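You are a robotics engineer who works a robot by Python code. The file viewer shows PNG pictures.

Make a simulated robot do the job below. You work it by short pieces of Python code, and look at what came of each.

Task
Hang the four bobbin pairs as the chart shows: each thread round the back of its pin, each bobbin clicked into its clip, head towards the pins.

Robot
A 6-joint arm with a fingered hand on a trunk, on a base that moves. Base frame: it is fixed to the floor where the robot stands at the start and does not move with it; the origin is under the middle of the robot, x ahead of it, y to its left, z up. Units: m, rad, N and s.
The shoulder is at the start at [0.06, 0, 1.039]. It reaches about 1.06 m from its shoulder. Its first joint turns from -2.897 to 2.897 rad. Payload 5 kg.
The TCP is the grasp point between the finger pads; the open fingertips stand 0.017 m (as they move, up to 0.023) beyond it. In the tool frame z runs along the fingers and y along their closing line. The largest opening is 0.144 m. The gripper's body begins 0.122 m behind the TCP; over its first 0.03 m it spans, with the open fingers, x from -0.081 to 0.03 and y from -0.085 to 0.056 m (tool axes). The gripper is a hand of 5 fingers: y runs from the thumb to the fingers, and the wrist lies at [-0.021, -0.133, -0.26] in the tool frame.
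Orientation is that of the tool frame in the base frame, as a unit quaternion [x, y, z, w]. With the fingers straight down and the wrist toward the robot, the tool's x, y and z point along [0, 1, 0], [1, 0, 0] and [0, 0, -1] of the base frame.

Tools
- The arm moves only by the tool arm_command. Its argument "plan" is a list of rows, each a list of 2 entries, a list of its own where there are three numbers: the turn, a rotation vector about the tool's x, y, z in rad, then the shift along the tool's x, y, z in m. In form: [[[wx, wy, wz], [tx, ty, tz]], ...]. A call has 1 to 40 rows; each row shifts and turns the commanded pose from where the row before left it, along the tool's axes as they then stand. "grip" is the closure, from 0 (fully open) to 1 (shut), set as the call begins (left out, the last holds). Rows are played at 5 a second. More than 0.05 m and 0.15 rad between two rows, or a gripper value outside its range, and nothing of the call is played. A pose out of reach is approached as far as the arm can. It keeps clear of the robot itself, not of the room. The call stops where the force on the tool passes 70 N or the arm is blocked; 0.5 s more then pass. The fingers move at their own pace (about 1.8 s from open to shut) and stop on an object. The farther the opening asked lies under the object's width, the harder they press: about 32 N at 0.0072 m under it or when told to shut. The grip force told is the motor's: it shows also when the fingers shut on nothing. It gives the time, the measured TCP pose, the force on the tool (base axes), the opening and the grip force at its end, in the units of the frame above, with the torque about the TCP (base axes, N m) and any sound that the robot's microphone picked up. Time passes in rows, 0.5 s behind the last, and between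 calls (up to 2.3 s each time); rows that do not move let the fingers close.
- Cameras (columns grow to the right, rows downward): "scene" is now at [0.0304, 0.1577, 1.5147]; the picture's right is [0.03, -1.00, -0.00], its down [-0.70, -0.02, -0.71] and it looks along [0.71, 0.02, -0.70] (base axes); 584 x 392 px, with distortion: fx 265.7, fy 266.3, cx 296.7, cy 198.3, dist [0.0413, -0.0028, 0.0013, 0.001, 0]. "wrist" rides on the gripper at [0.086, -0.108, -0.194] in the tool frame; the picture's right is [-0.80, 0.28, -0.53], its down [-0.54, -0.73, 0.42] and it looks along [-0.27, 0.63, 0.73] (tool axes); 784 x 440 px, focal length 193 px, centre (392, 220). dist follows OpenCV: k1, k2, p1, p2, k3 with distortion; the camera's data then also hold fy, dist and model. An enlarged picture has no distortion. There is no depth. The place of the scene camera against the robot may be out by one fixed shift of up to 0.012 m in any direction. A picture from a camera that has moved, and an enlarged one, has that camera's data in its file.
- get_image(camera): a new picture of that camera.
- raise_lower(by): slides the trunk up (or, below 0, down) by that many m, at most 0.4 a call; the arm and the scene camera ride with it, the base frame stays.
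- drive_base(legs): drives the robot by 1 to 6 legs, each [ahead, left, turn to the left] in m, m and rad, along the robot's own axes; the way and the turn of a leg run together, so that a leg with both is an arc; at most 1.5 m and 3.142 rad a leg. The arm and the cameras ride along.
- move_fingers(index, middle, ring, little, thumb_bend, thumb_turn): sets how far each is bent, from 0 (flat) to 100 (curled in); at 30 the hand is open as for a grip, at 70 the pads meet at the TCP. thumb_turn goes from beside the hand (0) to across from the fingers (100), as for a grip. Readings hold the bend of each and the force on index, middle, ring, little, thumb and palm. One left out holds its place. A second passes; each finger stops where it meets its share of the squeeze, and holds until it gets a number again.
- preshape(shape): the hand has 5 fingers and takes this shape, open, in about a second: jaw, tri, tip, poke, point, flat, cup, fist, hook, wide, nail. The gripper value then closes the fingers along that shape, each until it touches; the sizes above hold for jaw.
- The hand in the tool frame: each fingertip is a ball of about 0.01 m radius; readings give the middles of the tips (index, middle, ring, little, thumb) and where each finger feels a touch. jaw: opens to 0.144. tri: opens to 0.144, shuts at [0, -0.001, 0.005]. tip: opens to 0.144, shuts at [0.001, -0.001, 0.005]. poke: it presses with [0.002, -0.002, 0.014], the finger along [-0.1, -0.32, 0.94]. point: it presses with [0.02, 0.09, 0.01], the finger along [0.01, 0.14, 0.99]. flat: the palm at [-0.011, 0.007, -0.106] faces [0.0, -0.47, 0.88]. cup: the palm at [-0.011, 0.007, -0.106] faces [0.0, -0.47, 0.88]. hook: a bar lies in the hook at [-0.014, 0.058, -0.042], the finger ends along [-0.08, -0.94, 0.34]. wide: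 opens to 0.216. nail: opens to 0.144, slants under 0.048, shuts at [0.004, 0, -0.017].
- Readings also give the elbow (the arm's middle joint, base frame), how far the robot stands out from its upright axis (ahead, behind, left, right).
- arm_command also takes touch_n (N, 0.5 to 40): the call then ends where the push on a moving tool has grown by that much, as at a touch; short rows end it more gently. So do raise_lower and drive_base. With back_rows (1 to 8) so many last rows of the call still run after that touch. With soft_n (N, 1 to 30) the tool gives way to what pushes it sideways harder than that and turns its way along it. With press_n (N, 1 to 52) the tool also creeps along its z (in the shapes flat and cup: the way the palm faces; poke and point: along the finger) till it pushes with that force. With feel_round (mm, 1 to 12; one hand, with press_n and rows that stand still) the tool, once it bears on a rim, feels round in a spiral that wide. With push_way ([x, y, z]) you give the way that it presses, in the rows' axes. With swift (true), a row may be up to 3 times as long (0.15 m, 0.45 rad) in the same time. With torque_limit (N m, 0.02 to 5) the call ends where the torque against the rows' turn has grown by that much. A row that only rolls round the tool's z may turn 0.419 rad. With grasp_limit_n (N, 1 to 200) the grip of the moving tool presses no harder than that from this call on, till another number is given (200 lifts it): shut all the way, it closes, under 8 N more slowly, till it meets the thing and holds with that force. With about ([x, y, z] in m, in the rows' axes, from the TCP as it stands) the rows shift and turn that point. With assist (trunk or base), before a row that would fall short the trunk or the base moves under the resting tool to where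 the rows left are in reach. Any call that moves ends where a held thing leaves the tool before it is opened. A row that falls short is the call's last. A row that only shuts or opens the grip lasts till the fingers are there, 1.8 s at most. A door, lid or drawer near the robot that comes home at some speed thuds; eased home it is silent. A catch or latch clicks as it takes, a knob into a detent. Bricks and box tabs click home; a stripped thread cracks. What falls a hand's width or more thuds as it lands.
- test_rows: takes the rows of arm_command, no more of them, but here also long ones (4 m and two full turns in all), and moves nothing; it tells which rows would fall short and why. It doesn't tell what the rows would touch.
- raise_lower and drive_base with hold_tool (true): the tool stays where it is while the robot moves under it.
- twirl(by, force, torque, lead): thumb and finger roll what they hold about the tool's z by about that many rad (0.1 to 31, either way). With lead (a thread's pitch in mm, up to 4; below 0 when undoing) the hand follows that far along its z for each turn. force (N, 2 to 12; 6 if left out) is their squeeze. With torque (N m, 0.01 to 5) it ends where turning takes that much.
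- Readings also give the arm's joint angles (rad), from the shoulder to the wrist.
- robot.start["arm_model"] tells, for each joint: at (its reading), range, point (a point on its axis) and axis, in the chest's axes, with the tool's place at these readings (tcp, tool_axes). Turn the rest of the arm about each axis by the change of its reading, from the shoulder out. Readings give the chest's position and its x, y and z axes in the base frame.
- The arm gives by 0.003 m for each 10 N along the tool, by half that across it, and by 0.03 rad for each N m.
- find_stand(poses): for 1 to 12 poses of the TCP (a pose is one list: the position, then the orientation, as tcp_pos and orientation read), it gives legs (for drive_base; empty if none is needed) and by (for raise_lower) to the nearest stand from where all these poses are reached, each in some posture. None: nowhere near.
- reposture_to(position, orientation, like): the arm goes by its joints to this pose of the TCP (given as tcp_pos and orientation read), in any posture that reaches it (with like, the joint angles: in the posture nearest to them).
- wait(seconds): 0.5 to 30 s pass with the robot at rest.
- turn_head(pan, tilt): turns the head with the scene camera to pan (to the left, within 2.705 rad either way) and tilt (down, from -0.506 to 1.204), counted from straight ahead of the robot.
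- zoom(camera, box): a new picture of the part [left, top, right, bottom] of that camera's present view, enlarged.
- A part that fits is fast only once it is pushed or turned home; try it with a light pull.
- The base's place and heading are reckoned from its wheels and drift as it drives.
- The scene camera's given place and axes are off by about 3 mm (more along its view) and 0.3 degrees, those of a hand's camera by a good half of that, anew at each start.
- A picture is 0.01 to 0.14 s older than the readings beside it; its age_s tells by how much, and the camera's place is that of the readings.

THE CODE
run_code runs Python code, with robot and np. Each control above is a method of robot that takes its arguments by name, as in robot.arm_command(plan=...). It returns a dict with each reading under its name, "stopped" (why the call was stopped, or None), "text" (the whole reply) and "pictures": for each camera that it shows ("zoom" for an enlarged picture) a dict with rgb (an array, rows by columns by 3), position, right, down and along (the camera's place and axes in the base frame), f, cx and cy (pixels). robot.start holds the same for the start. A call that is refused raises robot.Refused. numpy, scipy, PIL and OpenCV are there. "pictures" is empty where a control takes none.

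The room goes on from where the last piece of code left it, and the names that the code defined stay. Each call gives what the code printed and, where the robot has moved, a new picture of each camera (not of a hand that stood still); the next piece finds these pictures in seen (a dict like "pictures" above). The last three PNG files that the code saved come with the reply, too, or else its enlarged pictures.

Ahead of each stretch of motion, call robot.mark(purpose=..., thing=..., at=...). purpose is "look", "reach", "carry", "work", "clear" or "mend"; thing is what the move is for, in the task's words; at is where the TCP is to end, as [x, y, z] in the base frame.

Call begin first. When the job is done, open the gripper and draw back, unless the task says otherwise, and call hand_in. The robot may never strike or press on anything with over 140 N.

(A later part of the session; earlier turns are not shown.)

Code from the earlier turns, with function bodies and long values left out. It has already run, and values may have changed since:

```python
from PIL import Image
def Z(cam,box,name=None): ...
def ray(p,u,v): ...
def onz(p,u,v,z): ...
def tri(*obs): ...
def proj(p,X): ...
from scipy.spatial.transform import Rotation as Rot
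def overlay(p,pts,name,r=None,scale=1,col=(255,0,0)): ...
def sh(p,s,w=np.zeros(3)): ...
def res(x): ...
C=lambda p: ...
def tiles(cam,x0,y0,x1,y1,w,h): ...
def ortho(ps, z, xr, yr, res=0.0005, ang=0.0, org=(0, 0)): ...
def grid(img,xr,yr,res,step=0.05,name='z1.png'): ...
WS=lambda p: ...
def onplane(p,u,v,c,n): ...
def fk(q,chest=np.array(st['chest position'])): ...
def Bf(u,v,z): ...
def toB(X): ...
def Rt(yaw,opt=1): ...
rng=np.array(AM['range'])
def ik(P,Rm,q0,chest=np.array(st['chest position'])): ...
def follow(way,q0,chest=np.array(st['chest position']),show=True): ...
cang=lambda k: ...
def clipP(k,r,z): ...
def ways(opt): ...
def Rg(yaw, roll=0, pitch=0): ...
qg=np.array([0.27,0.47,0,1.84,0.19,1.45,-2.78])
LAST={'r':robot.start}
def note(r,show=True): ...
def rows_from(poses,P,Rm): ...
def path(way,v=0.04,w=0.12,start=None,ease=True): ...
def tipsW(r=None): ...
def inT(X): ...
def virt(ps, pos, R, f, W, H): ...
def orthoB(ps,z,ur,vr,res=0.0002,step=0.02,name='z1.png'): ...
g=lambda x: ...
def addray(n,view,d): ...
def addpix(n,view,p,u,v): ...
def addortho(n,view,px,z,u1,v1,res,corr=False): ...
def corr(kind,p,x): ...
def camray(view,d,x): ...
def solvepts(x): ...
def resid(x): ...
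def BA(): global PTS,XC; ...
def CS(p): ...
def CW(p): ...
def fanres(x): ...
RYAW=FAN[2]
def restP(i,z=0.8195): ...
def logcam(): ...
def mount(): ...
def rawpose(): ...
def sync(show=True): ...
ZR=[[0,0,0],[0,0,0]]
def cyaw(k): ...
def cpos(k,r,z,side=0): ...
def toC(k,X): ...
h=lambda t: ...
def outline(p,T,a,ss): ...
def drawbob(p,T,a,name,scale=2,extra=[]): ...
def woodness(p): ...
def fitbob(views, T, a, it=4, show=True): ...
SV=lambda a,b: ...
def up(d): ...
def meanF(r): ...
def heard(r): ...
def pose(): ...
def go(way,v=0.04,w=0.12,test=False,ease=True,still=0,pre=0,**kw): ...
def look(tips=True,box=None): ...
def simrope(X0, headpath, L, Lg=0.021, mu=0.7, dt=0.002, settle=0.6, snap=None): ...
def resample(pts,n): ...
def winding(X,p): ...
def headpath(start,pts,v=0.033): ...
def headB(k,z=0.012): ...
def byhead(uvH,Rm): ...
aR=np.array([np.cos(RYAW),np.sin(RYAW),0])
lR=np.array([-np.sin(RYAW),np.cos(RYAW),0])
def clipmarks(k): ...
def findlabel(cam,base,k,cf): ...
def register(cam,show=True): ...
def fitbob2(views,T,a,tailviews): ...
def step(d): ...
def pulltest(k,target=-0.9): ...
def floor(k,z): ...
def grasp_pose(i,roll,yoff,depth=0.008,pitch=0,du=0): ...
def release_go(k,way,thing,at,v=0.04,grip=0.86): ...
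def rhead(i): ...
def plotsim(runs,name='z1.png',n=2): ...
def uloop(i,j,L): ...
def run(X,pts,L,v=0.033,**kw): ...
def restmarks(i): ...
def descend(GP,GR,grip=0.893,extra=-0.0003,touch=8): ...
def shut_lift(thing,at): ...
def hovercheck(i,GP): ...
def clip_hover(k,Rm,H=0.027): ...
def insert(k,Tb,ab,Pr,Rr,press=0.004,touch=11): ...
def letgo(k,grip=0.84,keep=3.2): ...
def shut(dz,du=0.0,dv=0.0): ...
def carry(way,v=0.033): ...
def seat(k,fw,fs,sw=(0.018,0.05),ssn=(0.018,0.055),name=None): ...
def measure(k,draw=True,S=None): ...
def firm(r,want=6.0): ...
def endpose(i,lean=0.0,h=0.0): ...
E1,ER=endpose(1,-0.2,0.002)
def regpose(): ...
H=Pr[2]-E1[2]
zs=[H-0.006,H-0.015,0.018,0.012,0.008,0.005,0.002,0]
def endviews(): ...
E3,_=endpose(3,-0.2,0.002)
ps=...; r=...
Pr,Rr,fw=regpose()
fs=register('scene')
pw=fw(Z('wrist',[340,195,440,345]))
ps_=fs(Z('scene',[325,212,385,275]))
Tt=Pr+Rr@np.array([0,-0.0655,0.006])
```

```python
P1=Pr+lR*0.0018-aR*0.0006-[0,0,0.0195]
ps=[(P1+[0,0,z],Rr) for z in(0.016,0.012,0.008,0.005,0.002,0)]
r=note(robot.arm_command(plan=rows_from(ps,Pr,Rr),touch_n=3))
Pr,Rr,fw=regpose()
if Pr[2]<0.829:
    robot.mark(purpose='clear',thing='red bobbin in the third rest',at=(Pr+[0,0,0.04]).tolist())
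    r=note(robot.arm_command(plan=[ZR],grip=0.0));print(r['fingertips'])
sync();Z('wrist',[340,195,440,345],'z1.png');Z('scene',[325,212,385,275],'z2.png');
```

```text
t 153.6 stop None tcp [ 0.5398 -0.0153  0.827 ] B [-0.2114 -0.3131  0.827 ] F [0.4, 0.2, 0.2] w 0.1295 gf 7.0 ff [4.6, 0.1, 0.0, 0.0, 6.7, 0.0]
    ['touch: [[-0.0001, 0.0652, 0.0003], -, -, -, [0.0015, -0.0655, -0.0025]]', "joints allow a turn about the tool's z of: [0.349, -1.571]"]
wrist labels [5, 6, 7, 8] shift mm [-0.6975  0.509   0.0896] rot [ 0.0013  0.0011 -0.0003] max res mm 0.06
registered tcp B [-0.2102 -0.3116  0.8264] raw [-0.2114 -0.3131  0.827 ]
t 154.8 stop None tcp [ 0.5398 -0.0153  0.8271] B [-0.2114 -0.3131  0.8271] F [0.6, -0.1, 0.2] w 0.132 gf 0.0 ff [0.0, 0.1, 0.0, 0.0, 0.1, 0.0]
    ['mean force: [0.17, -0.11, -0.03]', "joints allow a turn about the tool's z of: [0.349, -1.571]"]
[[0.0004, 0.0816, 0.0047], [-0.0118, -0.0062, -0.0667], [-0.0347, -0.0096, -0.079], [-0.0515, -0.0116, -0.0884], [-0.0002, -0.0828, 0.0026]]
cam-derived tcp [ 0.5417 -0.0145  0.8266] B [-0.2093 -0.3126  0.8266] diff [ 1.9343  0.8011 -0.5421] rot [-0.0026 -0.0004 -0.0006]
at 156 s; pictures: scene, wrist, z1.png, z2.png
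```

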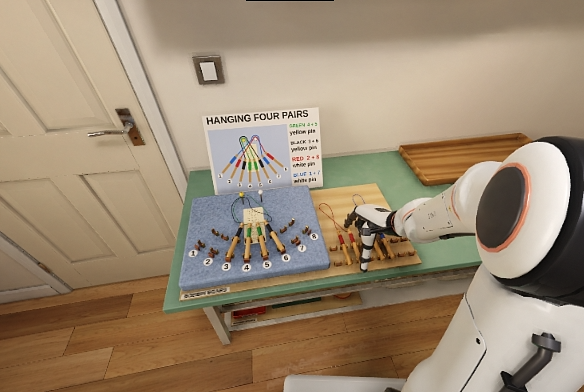

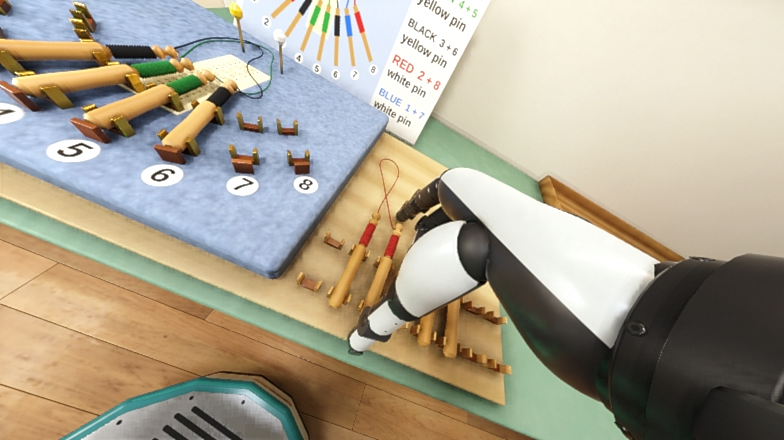

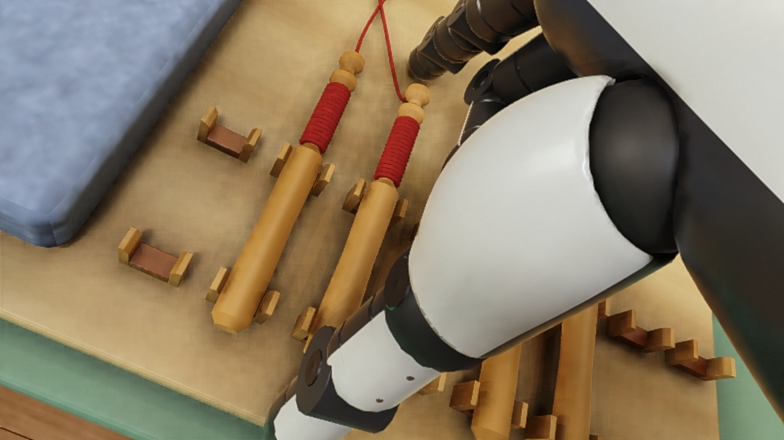

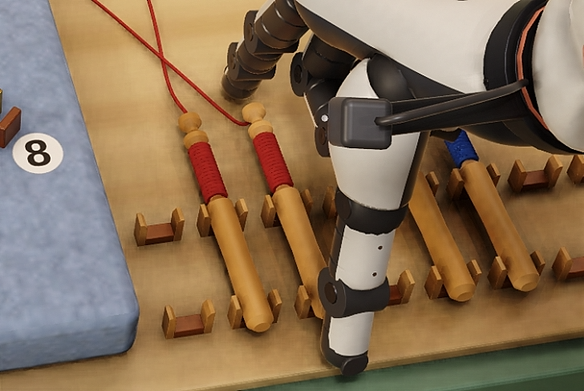

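```python
LR=0.35
X=uloop(2,1,LR)
r0=run(X,[(-0.145,-0.25,-0.002),(-0.145,-0.278,0.0),(-0.145,-0.305,-0.004),rhead(3)],LR,v=0.014)
runs=[];finals=[]
for c in([(-0.135,-0.31,0.03),(-0.09,-0.26,0.15),(-0.06,-0.15,0.14),headB(8,0.06),headB(8)],
         [(-0.135,-0.305,0.02),(-0.09,-0.23,0.07),(-0.07,-0.13,0.07),headB(8,0.045),headB(8)]):
    r1=run(r0[0],c,LR);runs.append(r1);finals.append(r1[0])
lay=[[(-0.135,-0.27,0.06),(-0.06,-0.20,0.22),(0.03,-0.10,0.25),(0.05,-0.045,0.17),(0.03,0.0,0.125),(-0.03,0.015,0.09),(-0.075,0.045,0.06),headB(2,0.04),headB(2)],
     [(-0.135,-0.27,0.06),(-0.05,-0.21,0.21),(0.04,-0.11,0.22),(0.055,-0.05,0.15),(0.035,0.0,0.11),(-0.03,0.01,0.08),(-0.075,0.045,0.06),headB(2,0.04),headB(2)]]
for c in lay:
    for X in finals: runs.append(run(X[::-1],c,LR,v=0.028))
plotsim(runs)
```

```text
at 156 s; pictures: z1.png
```

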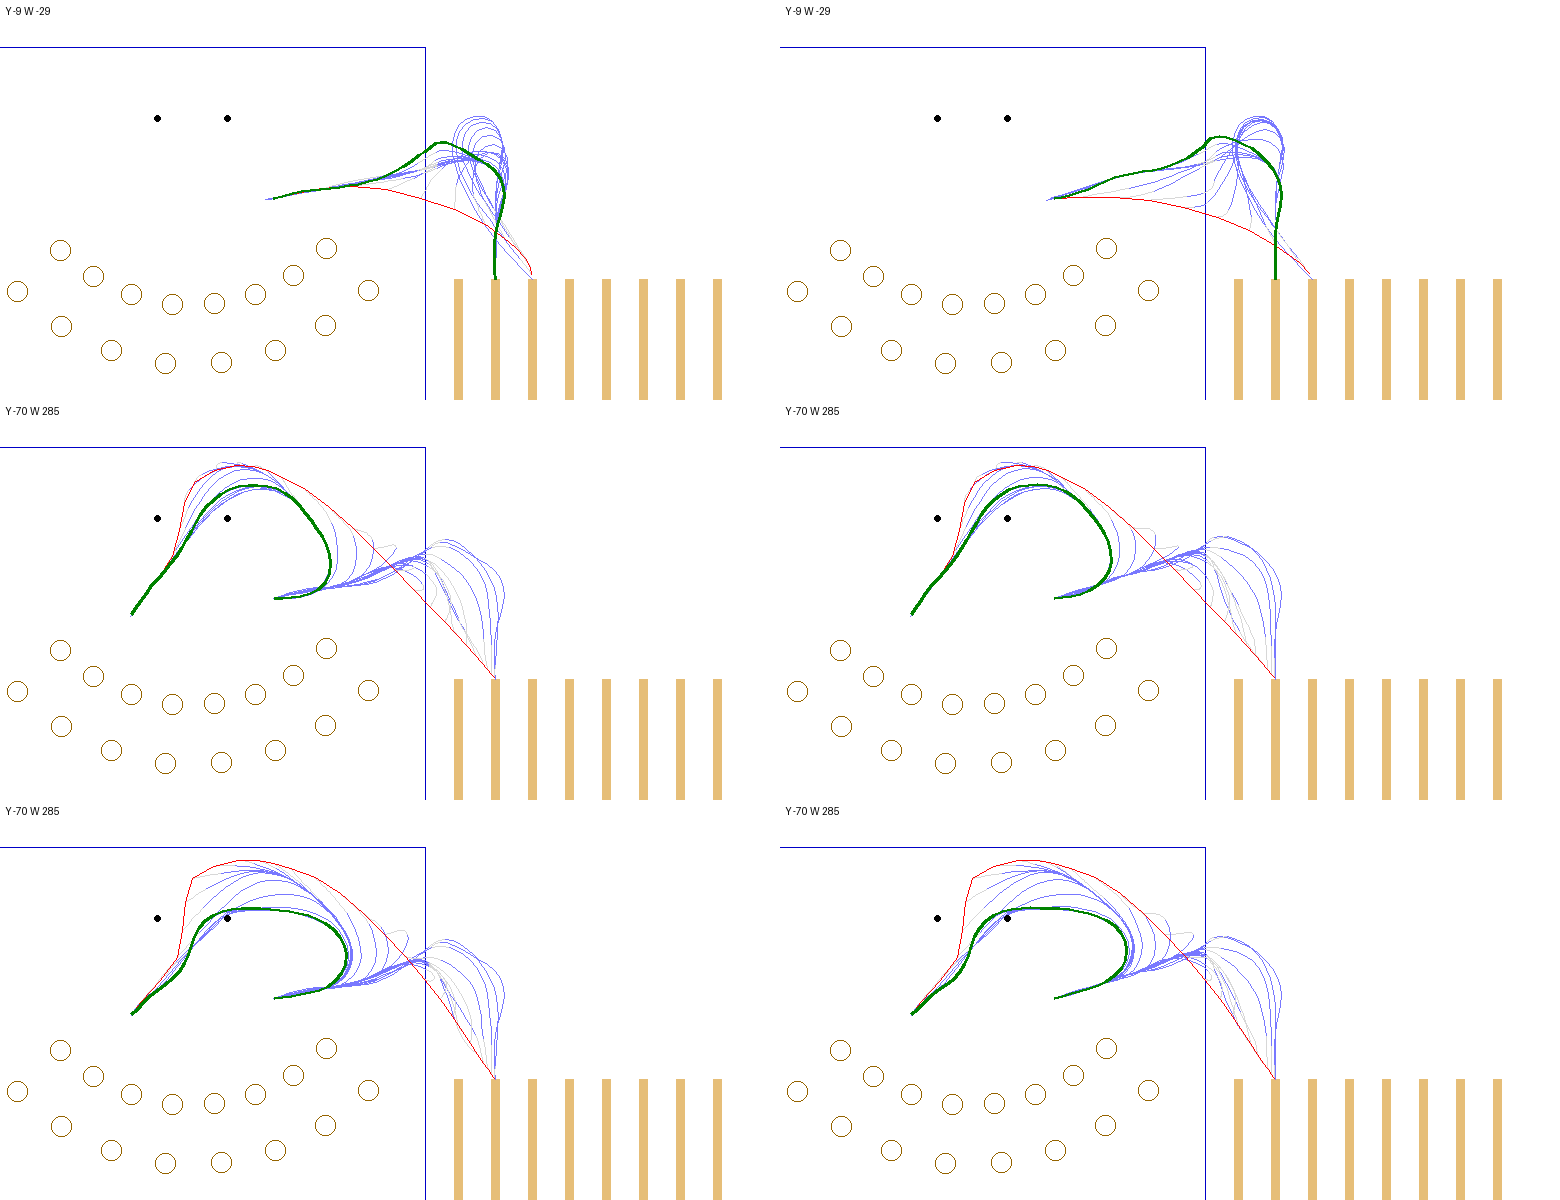

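```python
P,Rm=pose()
r=note(robot.arm_command(plan=[up(0.004),up(0.010),up(0.016)]));sync(False)
GP,GR=grasp_pose(3,0.0,0.0017,0.0095,pitch=-0.2,du=0.001)
robot.mark(purpose='reach',thing='red bobbin by its handle, for clip 8',at=GP.tolist())
P,Rm=pose()
r=go([(Bf(-0.215,-0.314,0.872),Rg(RYAW-1.3,0,-0.2)),(Bf(-0.23,-0.314,0.872),Rg(RYAW-0.4,0,-0.2)),(GP+[0,0,0.025],GR)],v=0.02,w=0.135,grip=0.86)
hovercheck(3,GP)
```

```text
t 159.5 stop None tcp [ 0.5392 -0.0149  0.856 ] B [-0.2119 -0.3126  0.856 ] F [0.1, -0.7, 0.8] w 0.1319 gf 0.0 ff [0.1, 0.0, 0.2, 0.0, 0.0, 0.0]
    ["joints allow a turn about the tool's z of: [0.175, -1.571]"]
t 163.5 stop None tcp [ 0.5145 -0.0197  0.8538] B [-0.2371 -0.3127  0.8538] F [-0.6, -0.3, -0.1] w 0.0241 gf 0.7 ff [0.1, 0.0, 0.0, 0.0, 0.1, 0.0]
    ["joints allow a turn about the tool's z of: [1.571, -0.349]"]
cam-derived tcp [ 0.5161 -0.019   0.8528] B [-0.2354 -0.3123  0.8528] diff [ 1.5681  0.6923 -1.0061] rot [ 0.0004  0.001  -0.001 ]
error to hover [ 0.8789 -0.3032  0.5934]
[[0.0013, 0.018, 0.0049], [-0.0118, -0.0062, -0.0667], [-0.0347, -0.0096, -0.079], [-0.0506, -0.0116, -0.0889], [0.0005, -0.0244, 0.0046]]
at 163 s; pictures: scene, wrist, z1.png, z2.png
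```

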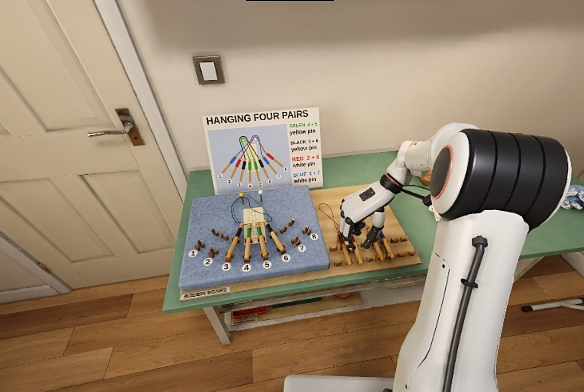

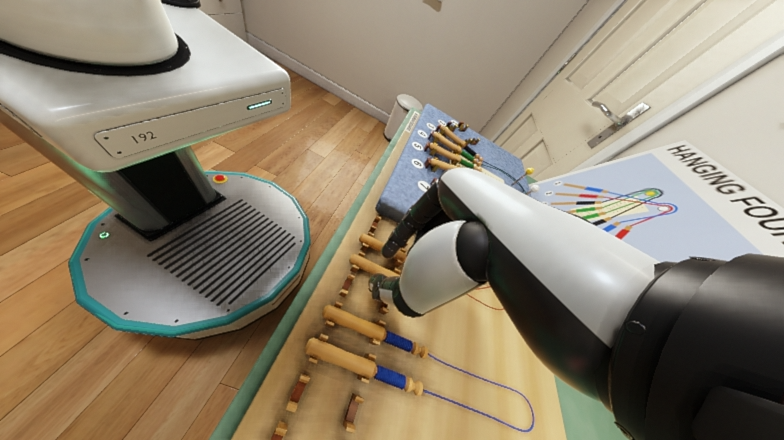

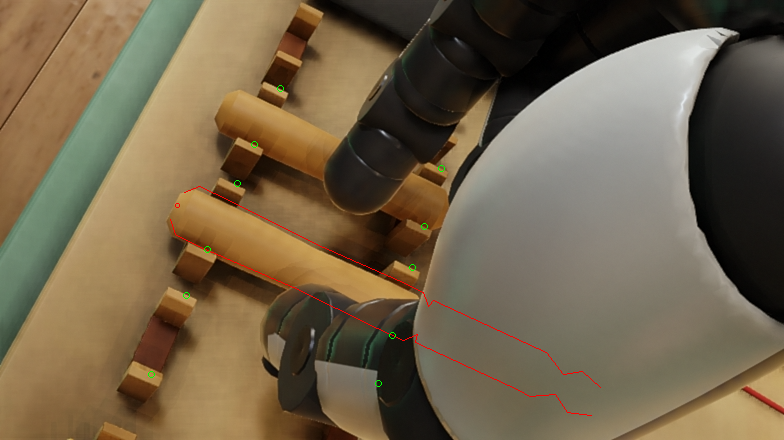

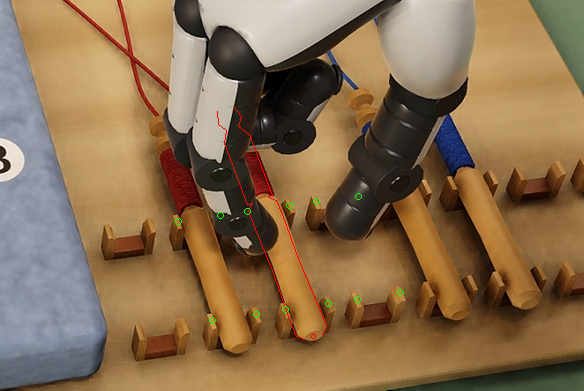

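```python
def descend(GP,GR,grip=0.893,extra=0.0,touch=8,fix=np.zeros(3)):
    P,Rm=pose();P=P+fix;H=P[2]-GP[2]
    zs=[H-0.002,H-0.006,0.012,0.008,0.0055,0.0035,0.002,0.0007,extra]
    ps=[]
    for i,z in enumerate(zs):
        t=min(1,(i+1)/2);ps.append((np.r_[P[:2]+(GP-P)[:2]*t,GP[2]+z],Rot.from_rotvec(Rot.from_matrix(GR@Rm.T).as_rotvec()*t).as_matrix()@Rm))
    r=note(robot.arm_command(plan=rows_from(ps,P,Rm),touch_n=touch,grip=grip,grasp_limit_n=12));print(r['fingertips'][0],r['fingertips'][4])
    pw,ps_=look();print('error',(GP-pose()[0])*1000);Image.fromarray(pw['rgb']).save('z1.png');Image.fromarray(ps_['rgb']).save('z2.png')
    return r
r=descend(GP,GR,fix=lR*0.001+[0,0,0.0005])
Pr,Rr,fw=regpose()
```

```text
t 165.8 stop None tcp [ 0.5179 -0.0189  0.829 ] B [-0.2336 -0.3126  0.829 ] F [0.4, -0.4, 0.4] w 0.014 gf 0.1 ff [0.5, 0.0, 0.1, 0.0, 0.0, 0.1]
    ['touch: [[0.001, 0.0188, 0.0054], -, -, -, -]', "joints allow a turn about the tool's z of: [1.571, -0.349]"]
[0.0007, 0.0173, 0.0057] [0.0005, -0.0191, 0.0037]
cam-derived tcp [ 0.5174 -0.0193  0.8284] B [-0.2341 -0.3129  0.8284] diff [-0.4709 -0.4282 -0.6369] rot [-0.0025 -0.0009 -0.0006]
error [-1.5016 -0.5429  0.2088]
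wrist labels [3, 4, 5, 6, 7] shift mm [1.0548 0.4111 0.38  ] rot [-0.0004 -0.0005 -0.0005] max res mm 0.05
registered tcp B [-0.2329 -0.3128  0.8287] raw [-0.2336 -0.3126  0.829 ]
at 166 s; pictures: scene, wrist, z1.png, z2.png
```

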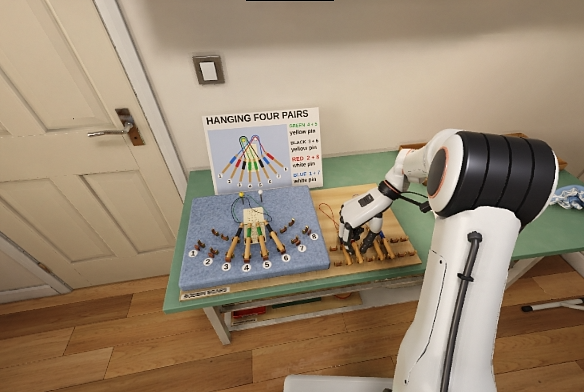

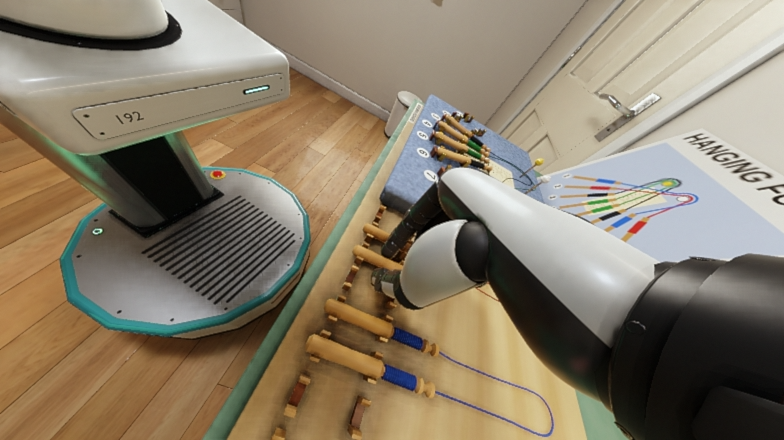

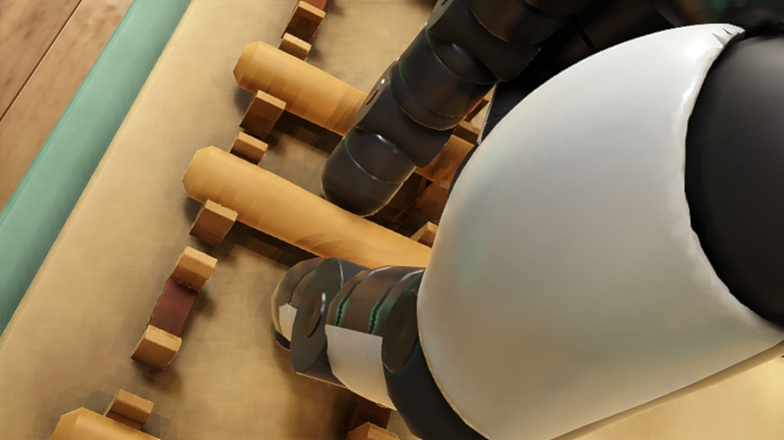

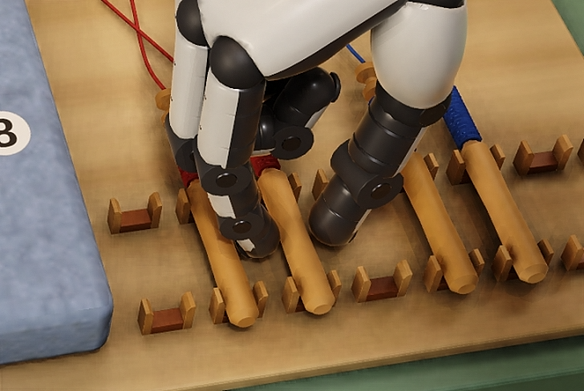

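```python
ok=shut(0.001,-0.0012,0.0005)
P,Rm=pose();HEAD=Rm.T@(restP(3,0.820)+aR*0.0922-P);print(HEAD)
R8=Rg(cyaw(8),-0.125,-0.2)
way=[byhead((-0.133,-0.303,0.025),Rg(RYAW+0.02,-0.01,-0.2)),byhead((-0.092,-0.23,0.07),Rg(RYAW+0.3,-0.06,-0.2)),byhead((-0.068,-0.125,0.07),Rg(cyaw(8)-0.12,-0.115,-0.2)),clip_hover(8,R8)]
print([toB(a) for a,b in way]);print(ik(*clip_hover(8,R8,0),qg))
if ok:
    robot.mark(purpose='carry',thing='red bobbin to clip 8',at=clip_hover(8,R8,0)[0].tolist())
    r=carry(way,v=0.025);print(r['joint angles'])
    Tb,ab,Pr,Rr=measure(8);Z('wrist',[330,250,560,440],'z3.png')
```

```text
t 167.4 stop None tcp [ 0.5169 -0.0198  0.8296] B [-0.2347 -0.3133  0.8296] F [-0.3, 1.1, -0.7] w 0.0082 gf 12.0 ff [11.2, 0.0, 0.1, 0.1, 10.0, 0.0]
    ['mean force: [-0.46, 0.67, -0.13]', 'touch: [[0.0005, 0.0076, 0.0063], -, -, -, [-0.0002, -0.006, 0.0063]]', "joints allow a turn about the tool's z of: [1.571, -0.349]"]
[0.0011, 0.0146, 0.0058] [-0.0003, -0.0153, 0.0042]
cam-derived tcp [ 0.5167 -0.0202  0.8301] B [-0.235  -0.3137  0.8301] diff [-0.1991 -0.4377  0.511 ] rot [-0.0022 -0.0019  0.0006]
[-0.0897  0.0024 -0.0079]
[array([-0.2224, -0.3075,  0.8826]), array([-0.1769, -0.2585,  0.9277]), array([-0.137 , -0.182 ,  0.9278]), array([-0.1338, -0.1427,  0.8973])]
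(array([-0.2584,  0.7863,  0.    ,  1.1889, -0.4012,  2.0245, -2.9376]), np.float64(1.3419549523582378e-05))
t 171.6 stop None tcp [0.5846 0.1664 0.8959] B [-0.1339 -0.1427  0.8959] F [0.2, -0.3, 0.0] w 0.0081 gf 12.1 ff [11.5, 0.0, 0.1, 0.1, 11.4, 0.1]
    ['touch: [[0.0003, 0.0066, 0.006], -, -, -, [-0.0004, -0.0066, 0.0059]]', "joints allow a turn about the tool's z of: [1.745, 0.0]"]
[-0.258, 0.754, 0.0, 1.178, -0.44, 2.086, -2.962]
cam-derived tcp [0.5858 0.1649 0.8954] B [-0.133  -0.1444  0.8954] diff [ 1.2024 -1.4936 -0.526 ] rot [0.0004 0.0002 0.0003]
wrist labels [6, 7, 8] shift mm [-0.7993  2.1946  0.5129] rot [ 0.0014  0.0005 -0.0013] max res mm 0.04
scene labels [1, 2, 3, 4, 5, 6, 7, 8] shift mm [0.5402 0.623  0.0282] rot [-0.      0.0006 -0.0009] max res mm 0.12
fit n 61 median res mm 0.10277607890489207
tail shift -0.0012
tcp [ 0.194  -0.0007  0.896 ] tail in tool [ 0.0401 -0.0004  0.0172] axis in tool [-0.9791  0.02   -0.2024]
tail [ 0.2367 -0.0024  0.8874] rear [ 0.2247 -0.0021  0.8873] front [ 0.1708 -0.0009  0.8873]
at 172 s; pictures: scene, wrist, z1.png, z2.png, z3.png
```

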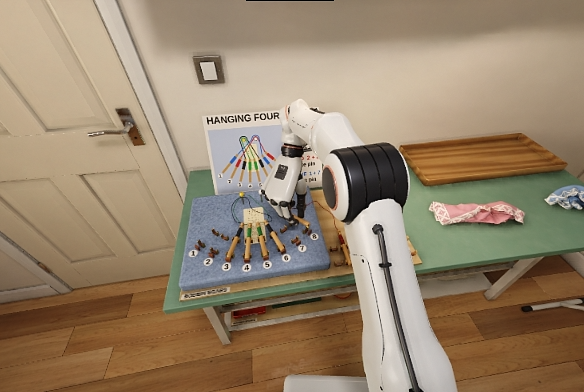

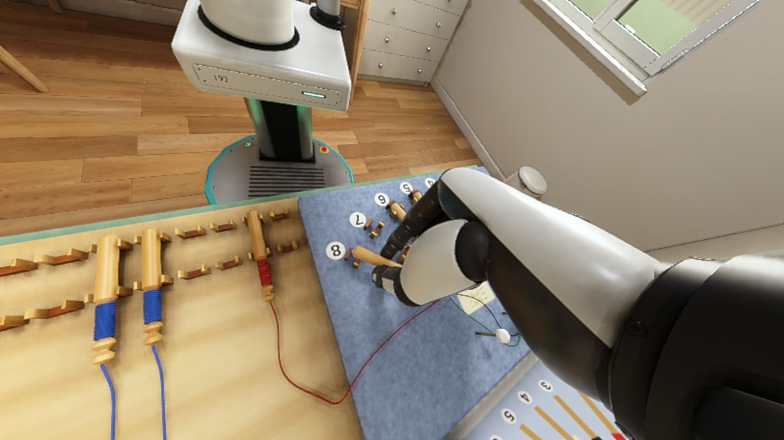

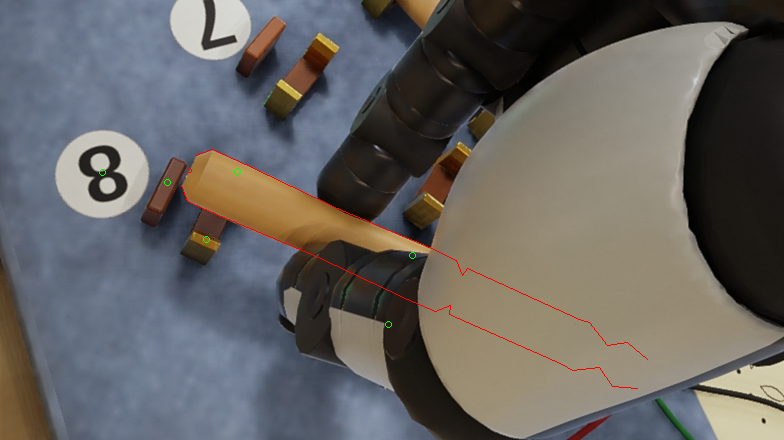

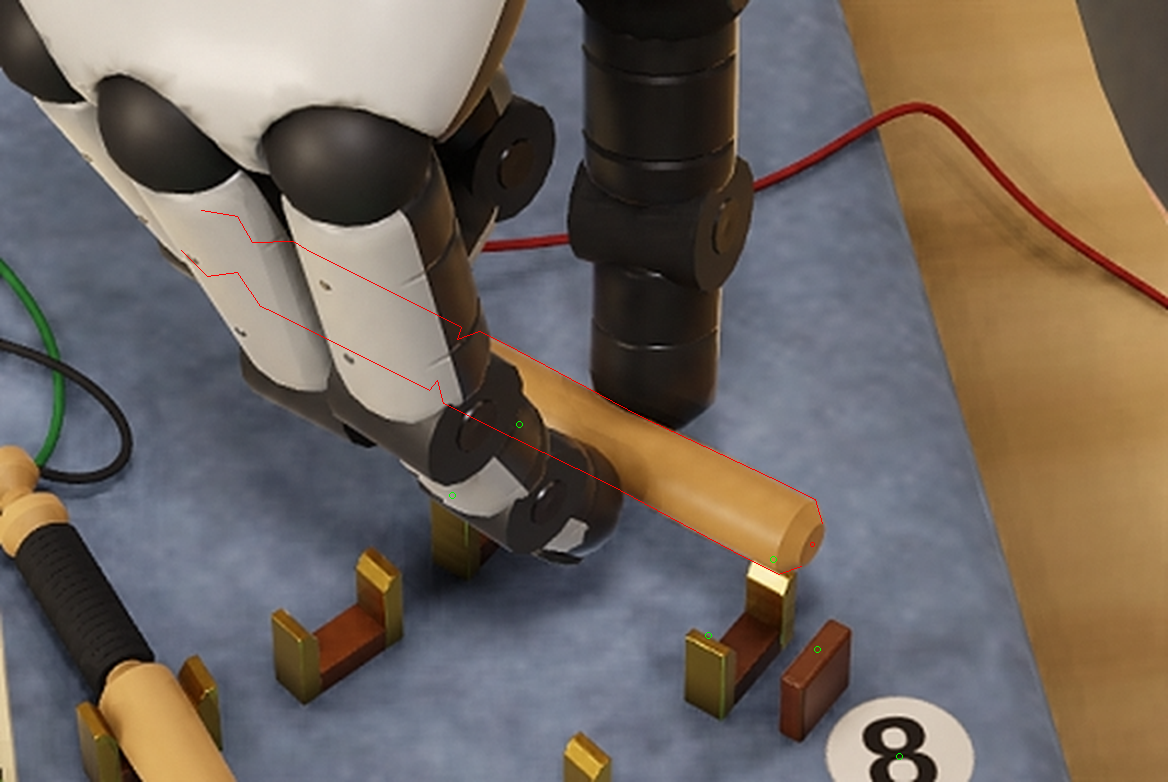

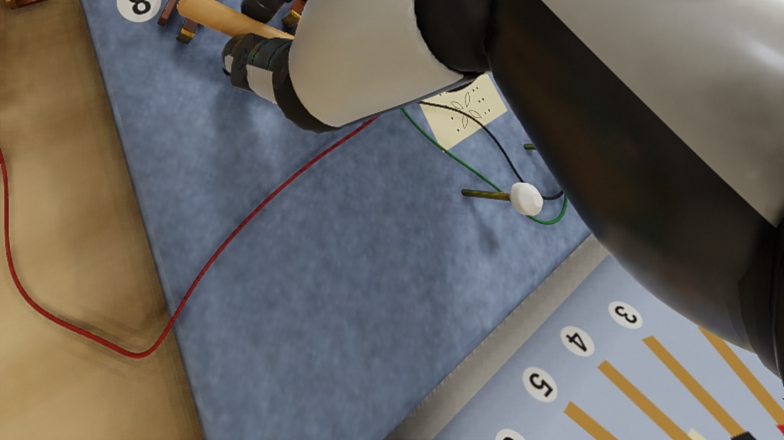

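```python
def insert(k,Tb,ab,Pr,Rr,press=0.0035,touch=11,droll=0.0,test=False):
    y=cyaw(k);a=np.array([np.cos(y),np.sin(y),0])
    dR=Rot.align_vectors([a],[ab])[0]
    M=Tb+ab*0.039;goal=cpos(k,0.2361-0.039,0.860,0.0001);H=M[2]-goal[2]
    print('correction mm',(goal-M)*1000,'turn',dR.as_rotvec())
    zs=list(np.linspace(H,0.003,max(2,int(np.ceil((H-0.003)/0.0042)))+1)[1:])+list(np.arange(0.001,-press+0.0005,-0.002))+[-press]
    ps=[]
    for i,z in enumerate(zs):
        t=min(1,(i+1)/2);D=(Rot.from_rotvec(a*droll*min(1,(i+1)/5))*Rot.from_rotvec(dR.as_rotvec()*t)).as_matrix()
        ps.append((np.r_[M[:2]+(goal-M)[:2]*t,goal[2]+z]+D@(Pr-M),D@Rr))
    rows=rows_from(ps,Pr,Rr)+[ZR]*3
    t=robot.test_rows(plan=rows)['text']
    if test: print(t);return t.startswith('every')
    assert t.startswith('every row is in reach'),t
    robot.mark(purpose='work',thing='bobbin into clip %d'%k,at=(ps[-1][0]+[0,0,press]).tolist())
    r=note(robot.arm_command(plan=rows,touch_n=touch));print(r['joint angles'])
    pw,ps_=look();Image.fromarray(pw['rgb']).save('z1.png');Image.fromarray(ps_['rgb']).save('z2.png')
    return r
dr=0.05 if insert(8,Tb,ab,Pr,Rr,droll=0.05,test=True) else 0.02
r=insert(8,Tb,ab,Pr,Rr,droll=dr);print(firm(r,5.0))
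```

```text
correction mm [ -0.9568   1.418  -27.2974] turn [ 0.0014 -0.0009 -0.0223]
every row is in reach
fingertips at the last pose, as now bent (base frame): [[0.57, 0.174, 0.858], [0.596, 0.193, 0.944], [0.613, 0.211, 0.949], [0.624, 0.226, 0.953], [0.594, 0.159, 0.862]]
correction mm [ -0.9568   1.418  -27.2974] turn [ 0.0014 -0.0009 -0.0223]
t 174.2 stop None tcp [0.5835 0.1679 0.8685] B [-0.1347 -0.141   0.8685] F [0.2, -4.2, 7.2] w 0.0084 gf 12.3 ff [11.4, 0.0, 0.0, 0.1, 14.1, 0.1]
    ['mean force: [-0.18, -3.38, 6.66]', 'touch: [[0.0016, 0.0061, 0.0063], -, -, -, [0.0014, -0.0062, 0.0054]]', "joints allow a turn about the tool's z of: [1.745, 0.0]", 'heard: snap']
[-0.243, 0.81, 0.0, 1.164, -0.394, 2.072, -2.964]
cam-derived tcp [0.5831 0.168  0.868 ] B [-0.1351 -0.1409  0.868 ] diff [-0.4015  0.0794 -0.4689] rot [ 0.004  -0.0014 -0.0007]
['heard: snap']
at 174 s; pictures: scene, wrist, z1.png, z2.png
```

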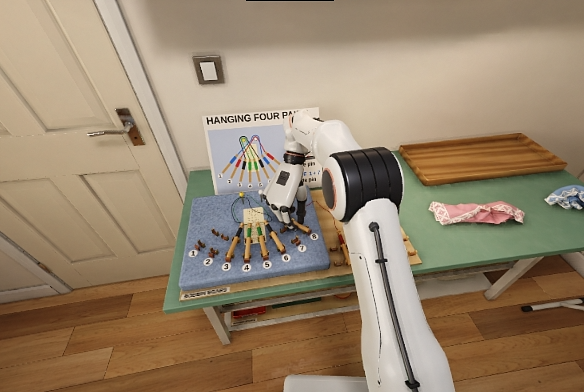

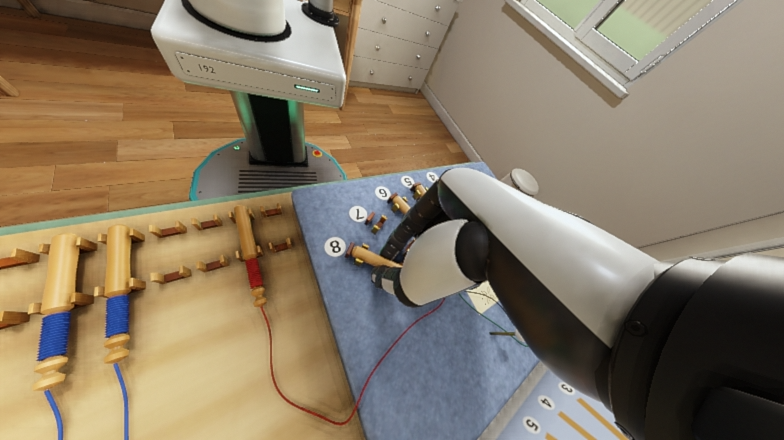

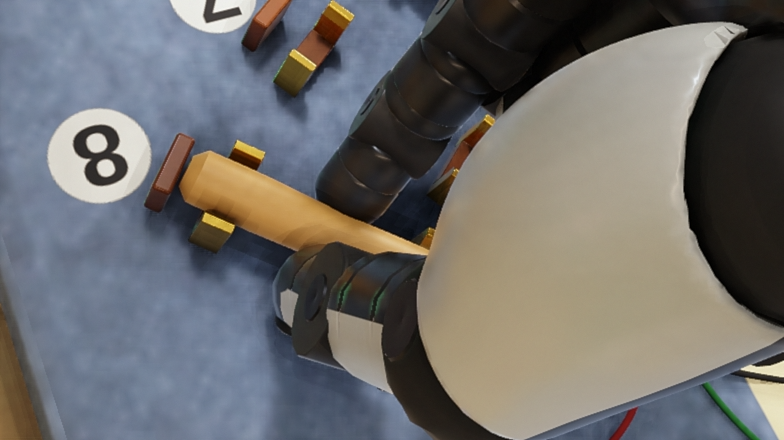

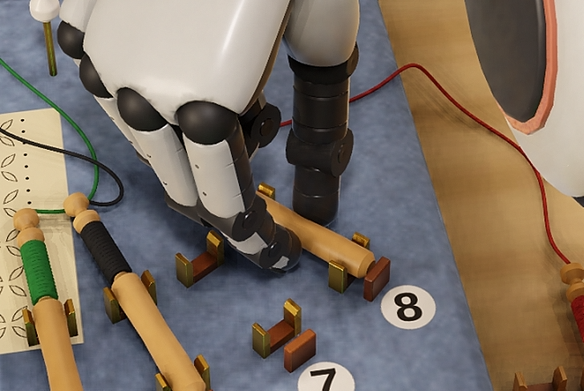

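```python
ok=letgo(8,keep=2.8);print(ok)
fw=register('wrist');fs=register('scene');seat(8,fw,fs,sw=(0.018,0.045),ssn=(0.018,0.03),name='z2.png')
```

```text
t 174.7 stop None tcp [0.5835 0.1678 0.8686] B [-0.1348 -0.1411  0.8686] F [-0.3, -1.6, 6.2] w 0.0084 gf 12.3 ff [11.9, 0.0, 0.1, 0.0, 13.6, 0.0]
    ['touch: [[0.0011, 0.0067, 0.0062], -, -, -, [0.0011, -0.007, 0.0048]]', "joints allow a turn about the tool's z of: [1.745, 0.0]"]
t 177.1 stop None tcp [0.5835 0.1675 0.8686] B [-0.1348 -0.1414  0.8686] F [0.0, 0.4, -0.8] w 0.0223 gf 0.0 ff [0.0, 0.1, 0.0, 0.0, 0.1, 0.1]
    ['mean force: [0.13, -0.33, 0.6]', "joints allow a turn about the tool's z of: [1.745, 0.0]"]
[0.0013, 0.0223, 0.0064] [-0.0009, -0.0223, 0.0043]
True
wrist labels [4, 6, 7, 8] shift mm [ 1.6531  1.3804 -0.0815] rot [ 0.001  -0.0009 -0.0018] max res mm 0.06
scene labels [1, 2, 3, 4, 5, 6, 7, 8] shift mm [0.5544 0.5706 0.1036] rot [-0.      0.0005 -0.0009] max res mm 0.11
fit n 40 median res mm 0.12088794558369438
8 rear [0.2242 0.     0.8606] front [ 0.1702 -0.0004  0.8615]
at 177 s; pictures: scene, wrist, z1.png, z2.png
```

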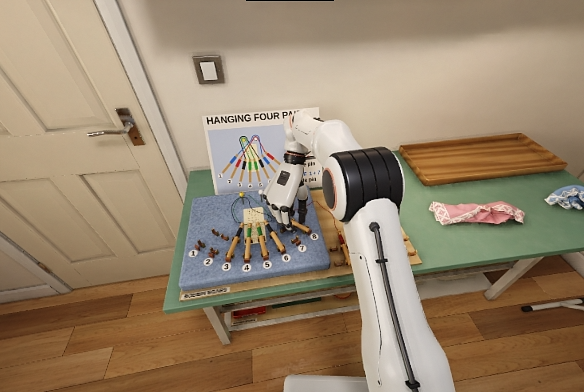

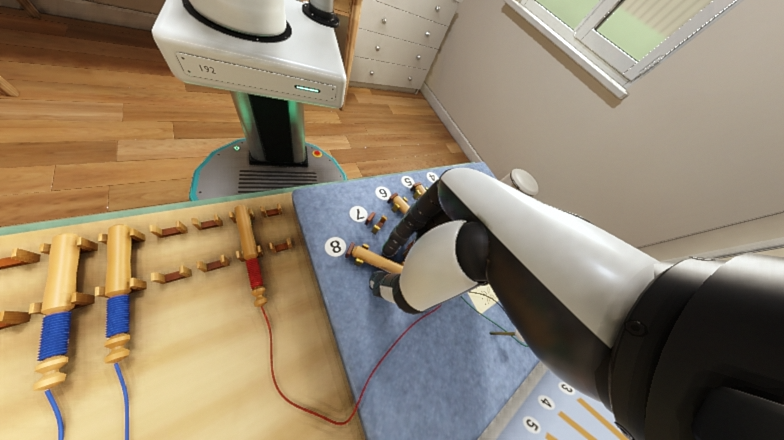

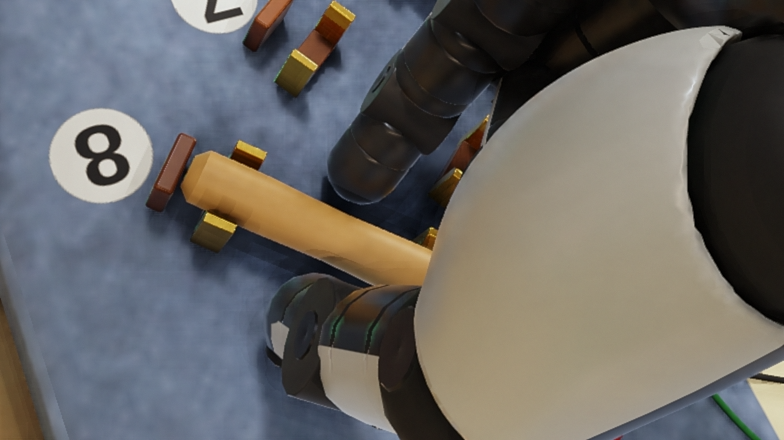

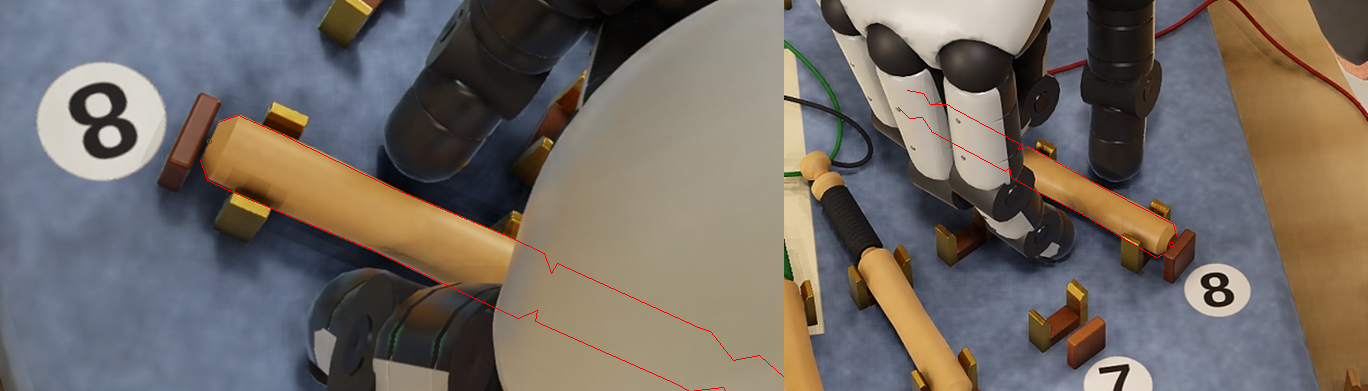

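```python
p=robot.get_image(camera='scene')['pictures']['scene']
Image.fromarray(p['rgb']).resize((1168,784),Image.LANCZOS).save('z1.png')
p=robot.get_image(camera='wrist')['pictures']['wrist']
Image.fromarray(p['rgb']).save('z2.png')
print(LAST['r']['joint angles'],pose()[0])
for i in range(1,9): print(i,restP(i),rhead(i))
```

```text
[-0.241, 0.808, 0.0, 1.168, -0.394, 2.073, -2.965] [0.5828 0.1673 0.8686]
1 [0.5012 0.0476 0.8195] [-0.145  -0.2441 -0.028 ]
2 [0.5075 0.0146 0.8195] [-0.145  -0.2777 -0.028 ]
3 [ 0.5138 -0.0184  0.8195] [-0.145  -0.3113 -0.028 ]
4 [ 0.5201 -0.0514  0.8195] [-0.145  -0.3449 -0.028 ]
5 [ 0.5264 -0.0844  0.8195] [-0.145  -0.3785 -0.028 ]
6 [ 0.5327 -0.1174  0.8195] [-0.145  -0.4121 -0.028 ]
7 [ 0.539  -0.1504  0.8195] [-0.145  -0.4457 -0.028 ]
8 [ 0.5453 -0.1834  0.8195] [-0.145  -0.4793 -0.028 ]
at 177 s; pictures: z1.png, z2.png
```

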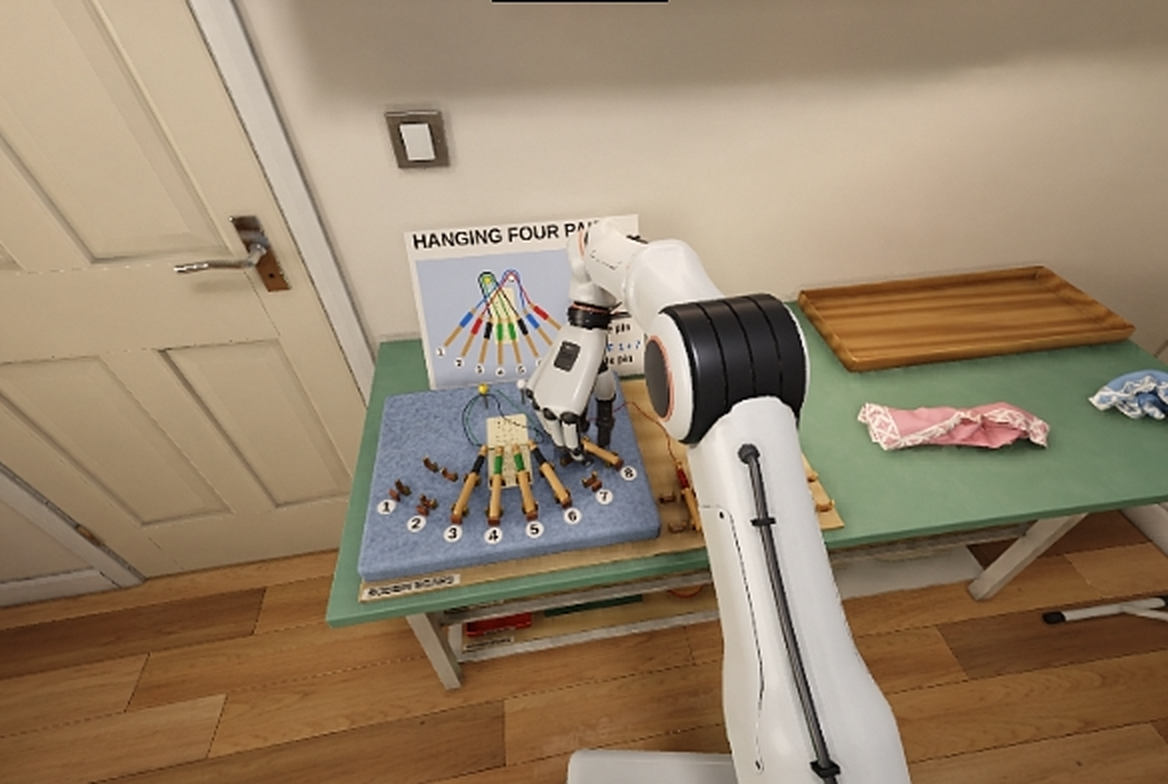

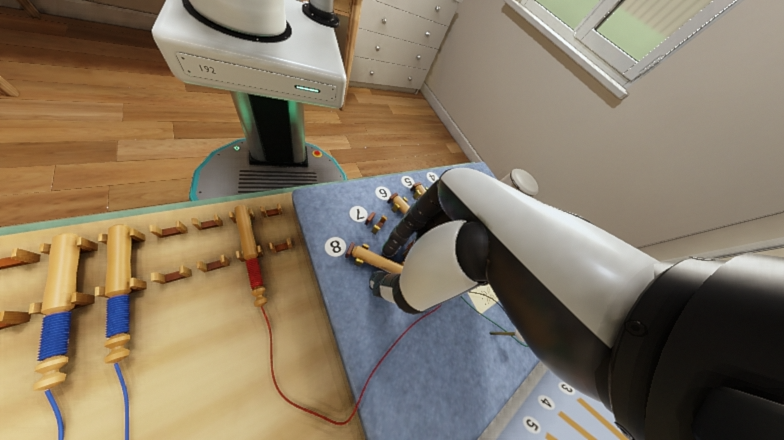

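```python
q0=LAST['r']['joint angles'];P,Rm=pose()
print('yaws',RYAW,[round(cyaw(k),2) for k in range(1,9)]);print(rng)
for roll,pitch in[(0.0,0.0),(-0.05,-0.1),(0,-0.15)]:
    print(roll,pitch)
    GP,GR=grasp_pose(2,roll,0.0,0.0095,pitch,0.001)
    HEAD=GR.T@(restP(2,0.820)+aR*0.0922-GP)
    R2=Rg(cyaw(2),-0.1,pitch);Rmid=Rg((RYAW+cyaw(2))/2,-0.05,pitch)
    way=[('rise',P+[0,0,0.03],Rg(cyaw(8)-0.02,-0.085,-0.2)),('hover',GP+[0,0,0.025],GR),('grasp',GP,GR),('a',*byhead((-0.135,-0.27,0.06),GR)),('b',*byhead((-0.06,-0.2,0.22),GR)),('c',*byhead((0.03,-0.1,0.25),GR)),('d',*byhead((0.05,-0.045,0.17),GR)),('e',*byhead((0.03,0,0.125),Rmid)),('f',*byhead((-0.03,0.015,0.09),R2)),('h',*clip_hover(2,R2)),('in',*clip_hover(2,R2,0))]
    follow(way,q0)
```

```text
yaws 0.18953797712068363 [np.float64(-0.6), np.float64(-0.38), np.float64(-0.15), np.float64(0.08), np.float64(0.3), np.float64(0.53), np.float64(0.76), np.float64(0.98)]
[[-2.8623  2.8623]
 [-1.4661  2.0595]
 [ 0.      0.    ]
 [ 0.0349  2.5656]
 [-2.8623  2.8623]
 [-2.8623  2.8623]
 [-3.002   3.002 ]]
0.0 0.0
rise     [-0.24  0.78  0.    1.14 -0.44  2.15 -2.99] err 0.0000 dq 0.04 elbow [0.33 0.07 1.26] wr [0.72 0.16 1.16]
hover    [ 0.22  0.39  0.    1.89  0.21  1.45 -2.73] err 0.0000 dq 0.19 elbow [ 0.23 -0.04  1.35] wr [ 0.55 -0.11  1.11]
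grasp    [ 0.22  0.43  0.    1.91  0.24  1.4  -2.74] err 0.0000 dq 0.03 elbow [ 0.24 -0.04  1.34] wr [ 0.55 -0.11  1.09]
a        [ 0.2   0.31  0.    1.83  0.14  1.59 -2.68] err 0.0000 dq 0.10 elbow [ 0.2  -0.03  1.36] wr [ 0.56 -0.1   1.18]
b        [ 0.04  0.33  0.    1.39  0.    1.93 -2.47] err 0.0000 dq 0.14 elbow [ 0.21 -0.01  1.36] wr [ 0.62 -0.02  1.34]
c        [-0.15  0.6   0.    0.92 -0.02  2.   -2.24] err 0.0000 dq 0.19 elbow [0.29 0.03 1.31] wr [0.69 0.09 1.37]
d        [-0.23  0.66  0.    1.02  0.11  1.75 -2.14] err 0.0000 dq 0.13 elbow [0.3  0.06 1.29] wr [0.7  0.15 1.29]
e        [-0.37  0.54  0.    1.31  0.25  1.28 -1.69] err 0.0000 dq 0.25 elbow [0.26 0.08 1.32] wr [0.64 0.22 1.25]
f        [-0.5   0.39  0.    1.6   0.26  0.9  -1.23] err 0.0000 dq 0.25 elbow [0.21 0.08 1.35] wr [0.55 0.27 1.22]
h        [-0.6   0.34  0.    1.8   0.36  0.69 -1.16] err 0.0000 dq 0.11 elbow [0.19 0.09 1.36] wr [0.49 0.3  1.17]
in       [-0.6   0.38  0.    1.82  0.43  0.64 -1.2 ] err 0.0000 dq 0.03 elbow [0.2  0.09 1.35] wr [0.49 0.3  1.14]
-0.05 -0.1
rise     [-0.24  0.78  0.    1.14 -0.44  2.15 -2.99] err 0.0000 dq 0.04 elbow [0.33 0.07 1.26] wr [0.72 0.16 1.16]
hover    [ 0.18  0.43  0.    1.82  0.11  1.5  -2.61] err 0.0000 dq 0.17 elbow [ 0.24 -0.03  1.34] wr [ 0.58 -0.09  1.12]
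grasp    [ 0.18  0.47  0.    1.84  0.14  1.44 -2.62] err 0.0000 dq 0.03 elbow [ 0.25 -0.03  1.34] wr [ 0.58 -0.09  1.09]
a        [ 0.16  0.36  0.    1.75  0.04  1.65 -2.58] err 0.0000 dq 0.10 elbow [ 0.22 -0.03  1.36] wr [ 0.59 -0.08  1.18]
b        [ 0.    0.4   0.    1.28 -0.11  2.04 -2.42] err 0.0000 dq 0.15 elbow [ 0.24 -0.    1.35] wr [ 0.65 -0.    1.34]
c        [-0.17  0.73  0.    0.71 -0.18  2.21 -2.24] err 0.0000 dq 0.26 elbow [0.32 0.04 1.28] wr [0.72 0.11 1.37]
d        [-0.25  0.78  0.    0.82 -0.03  1.94 -2.11] err 0.0000 dq 0.15 elbow [0.33 0.07 1.26] wr [0.73 0.17 1.29]
e        [-0.35  0.62  0.    1.2   0.21  1.42 -1.69] err 0.0000 dq 0.28 elbow [0.28 0.08 1.31] wr [0.66 0.22 1.24]
f        [-0.46  0.44  0.    1.54  0.29  1.02 -1.27] err 0.0000 dq 0.22 elbow [0.23 0.08 1.34] wr [0.58 0.26 1.22]
h        [-0.56  0.39  0.    1.75  0.41  0.8  -1.23] err 0.0000 dq 0.11 elbow [0.2  0.09 1.35] wr [0.51 0.29 1.16]
in       [-0.56  0.42  0.    1.77  0.47  0.75 -1.27] err 0.0000 dq 0.03 elbow [0.21 0.1  1.35] wr [0.51 0.29 1.14]
0 -0.15
rise     [-0.24  0.78  0.    1.14 -0.44  2.15 -2.99] err 0.0000 dq 0.04 elbow [0.33 0.07 1.26] wr [0.72 0.16 1.16]
hover    [ 0.19  0.48  0.    1.77  0.08  1.59 -2.63] err 0.0000 dq 0.16 elbow [ 0.26 -0.04  1.33] wr [ 0.59 -0.1   1.11]
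grasp    [ 0.19  0.52  0.    1.78  0.11  1.54 -2.64] err 0.0000 dq 0.03 elbow [ 0.27 -0.04  1.33] wr [ 0.59 -0.1   1.08]
a        [ 0.17  0.41  0.    1.7   0.02  1.74 -2.61] err 0.0000 dq 0.10 elbow [ 0.24 -0.03  1.35] wr [ 0.6  -0.1   1.17]
b        [ 0.02  0.45  0.    1.23 -0.13  2.13 -2.46] err 0.0000 dq 0.15 elbow [ 0.25 -0.    1.34] wr [ 0.66 -0.01  1.33]
c        [-0.15  0.8   0.    0.61 -0.19  2.33 -2.27] err 0.0000 dq 0.29 elbow [0.34 0.04 1.26] wr [0.73 0.1  1.36]
d        [-0.23  0.84  0.    0.74 -0.03  2.04 -2.14] err 0.0000 dq 0.16 elbow [0.34 0.07 1.25] wr [0.74 0.16 1.28]
e        [-0.34  0.66  0.    1.14  0.2   1.49 -1.69] err 0.0000 dq 0.30 elbow [0.29 0.08 1.3 ] wr [0.68 0.22 1.24]
f        [-0.45  0.47  0.    1.51  0.3   1.07 -1.29] err 0.0000 dq 0.22 elbow [0.24 0.08 1.34] wr [0.59 0.25 1.21]
h        [-0.54  0.41  0.    1.73  0.43  0.86 -1.25] err 0.0000 dq 0.12 elbow [0.21 0.09 1.35] wr [0.53 0.28 1.16]
in       [-0.54  0.44  0.    1.75  0.49  0.81 -1.29] err 0.0000 dq 0.03 elbow [0.22 0.1  1.34] wr [0.53 0.28 1.14]
at 177 s; pictures: none, as the robot has not moved
```

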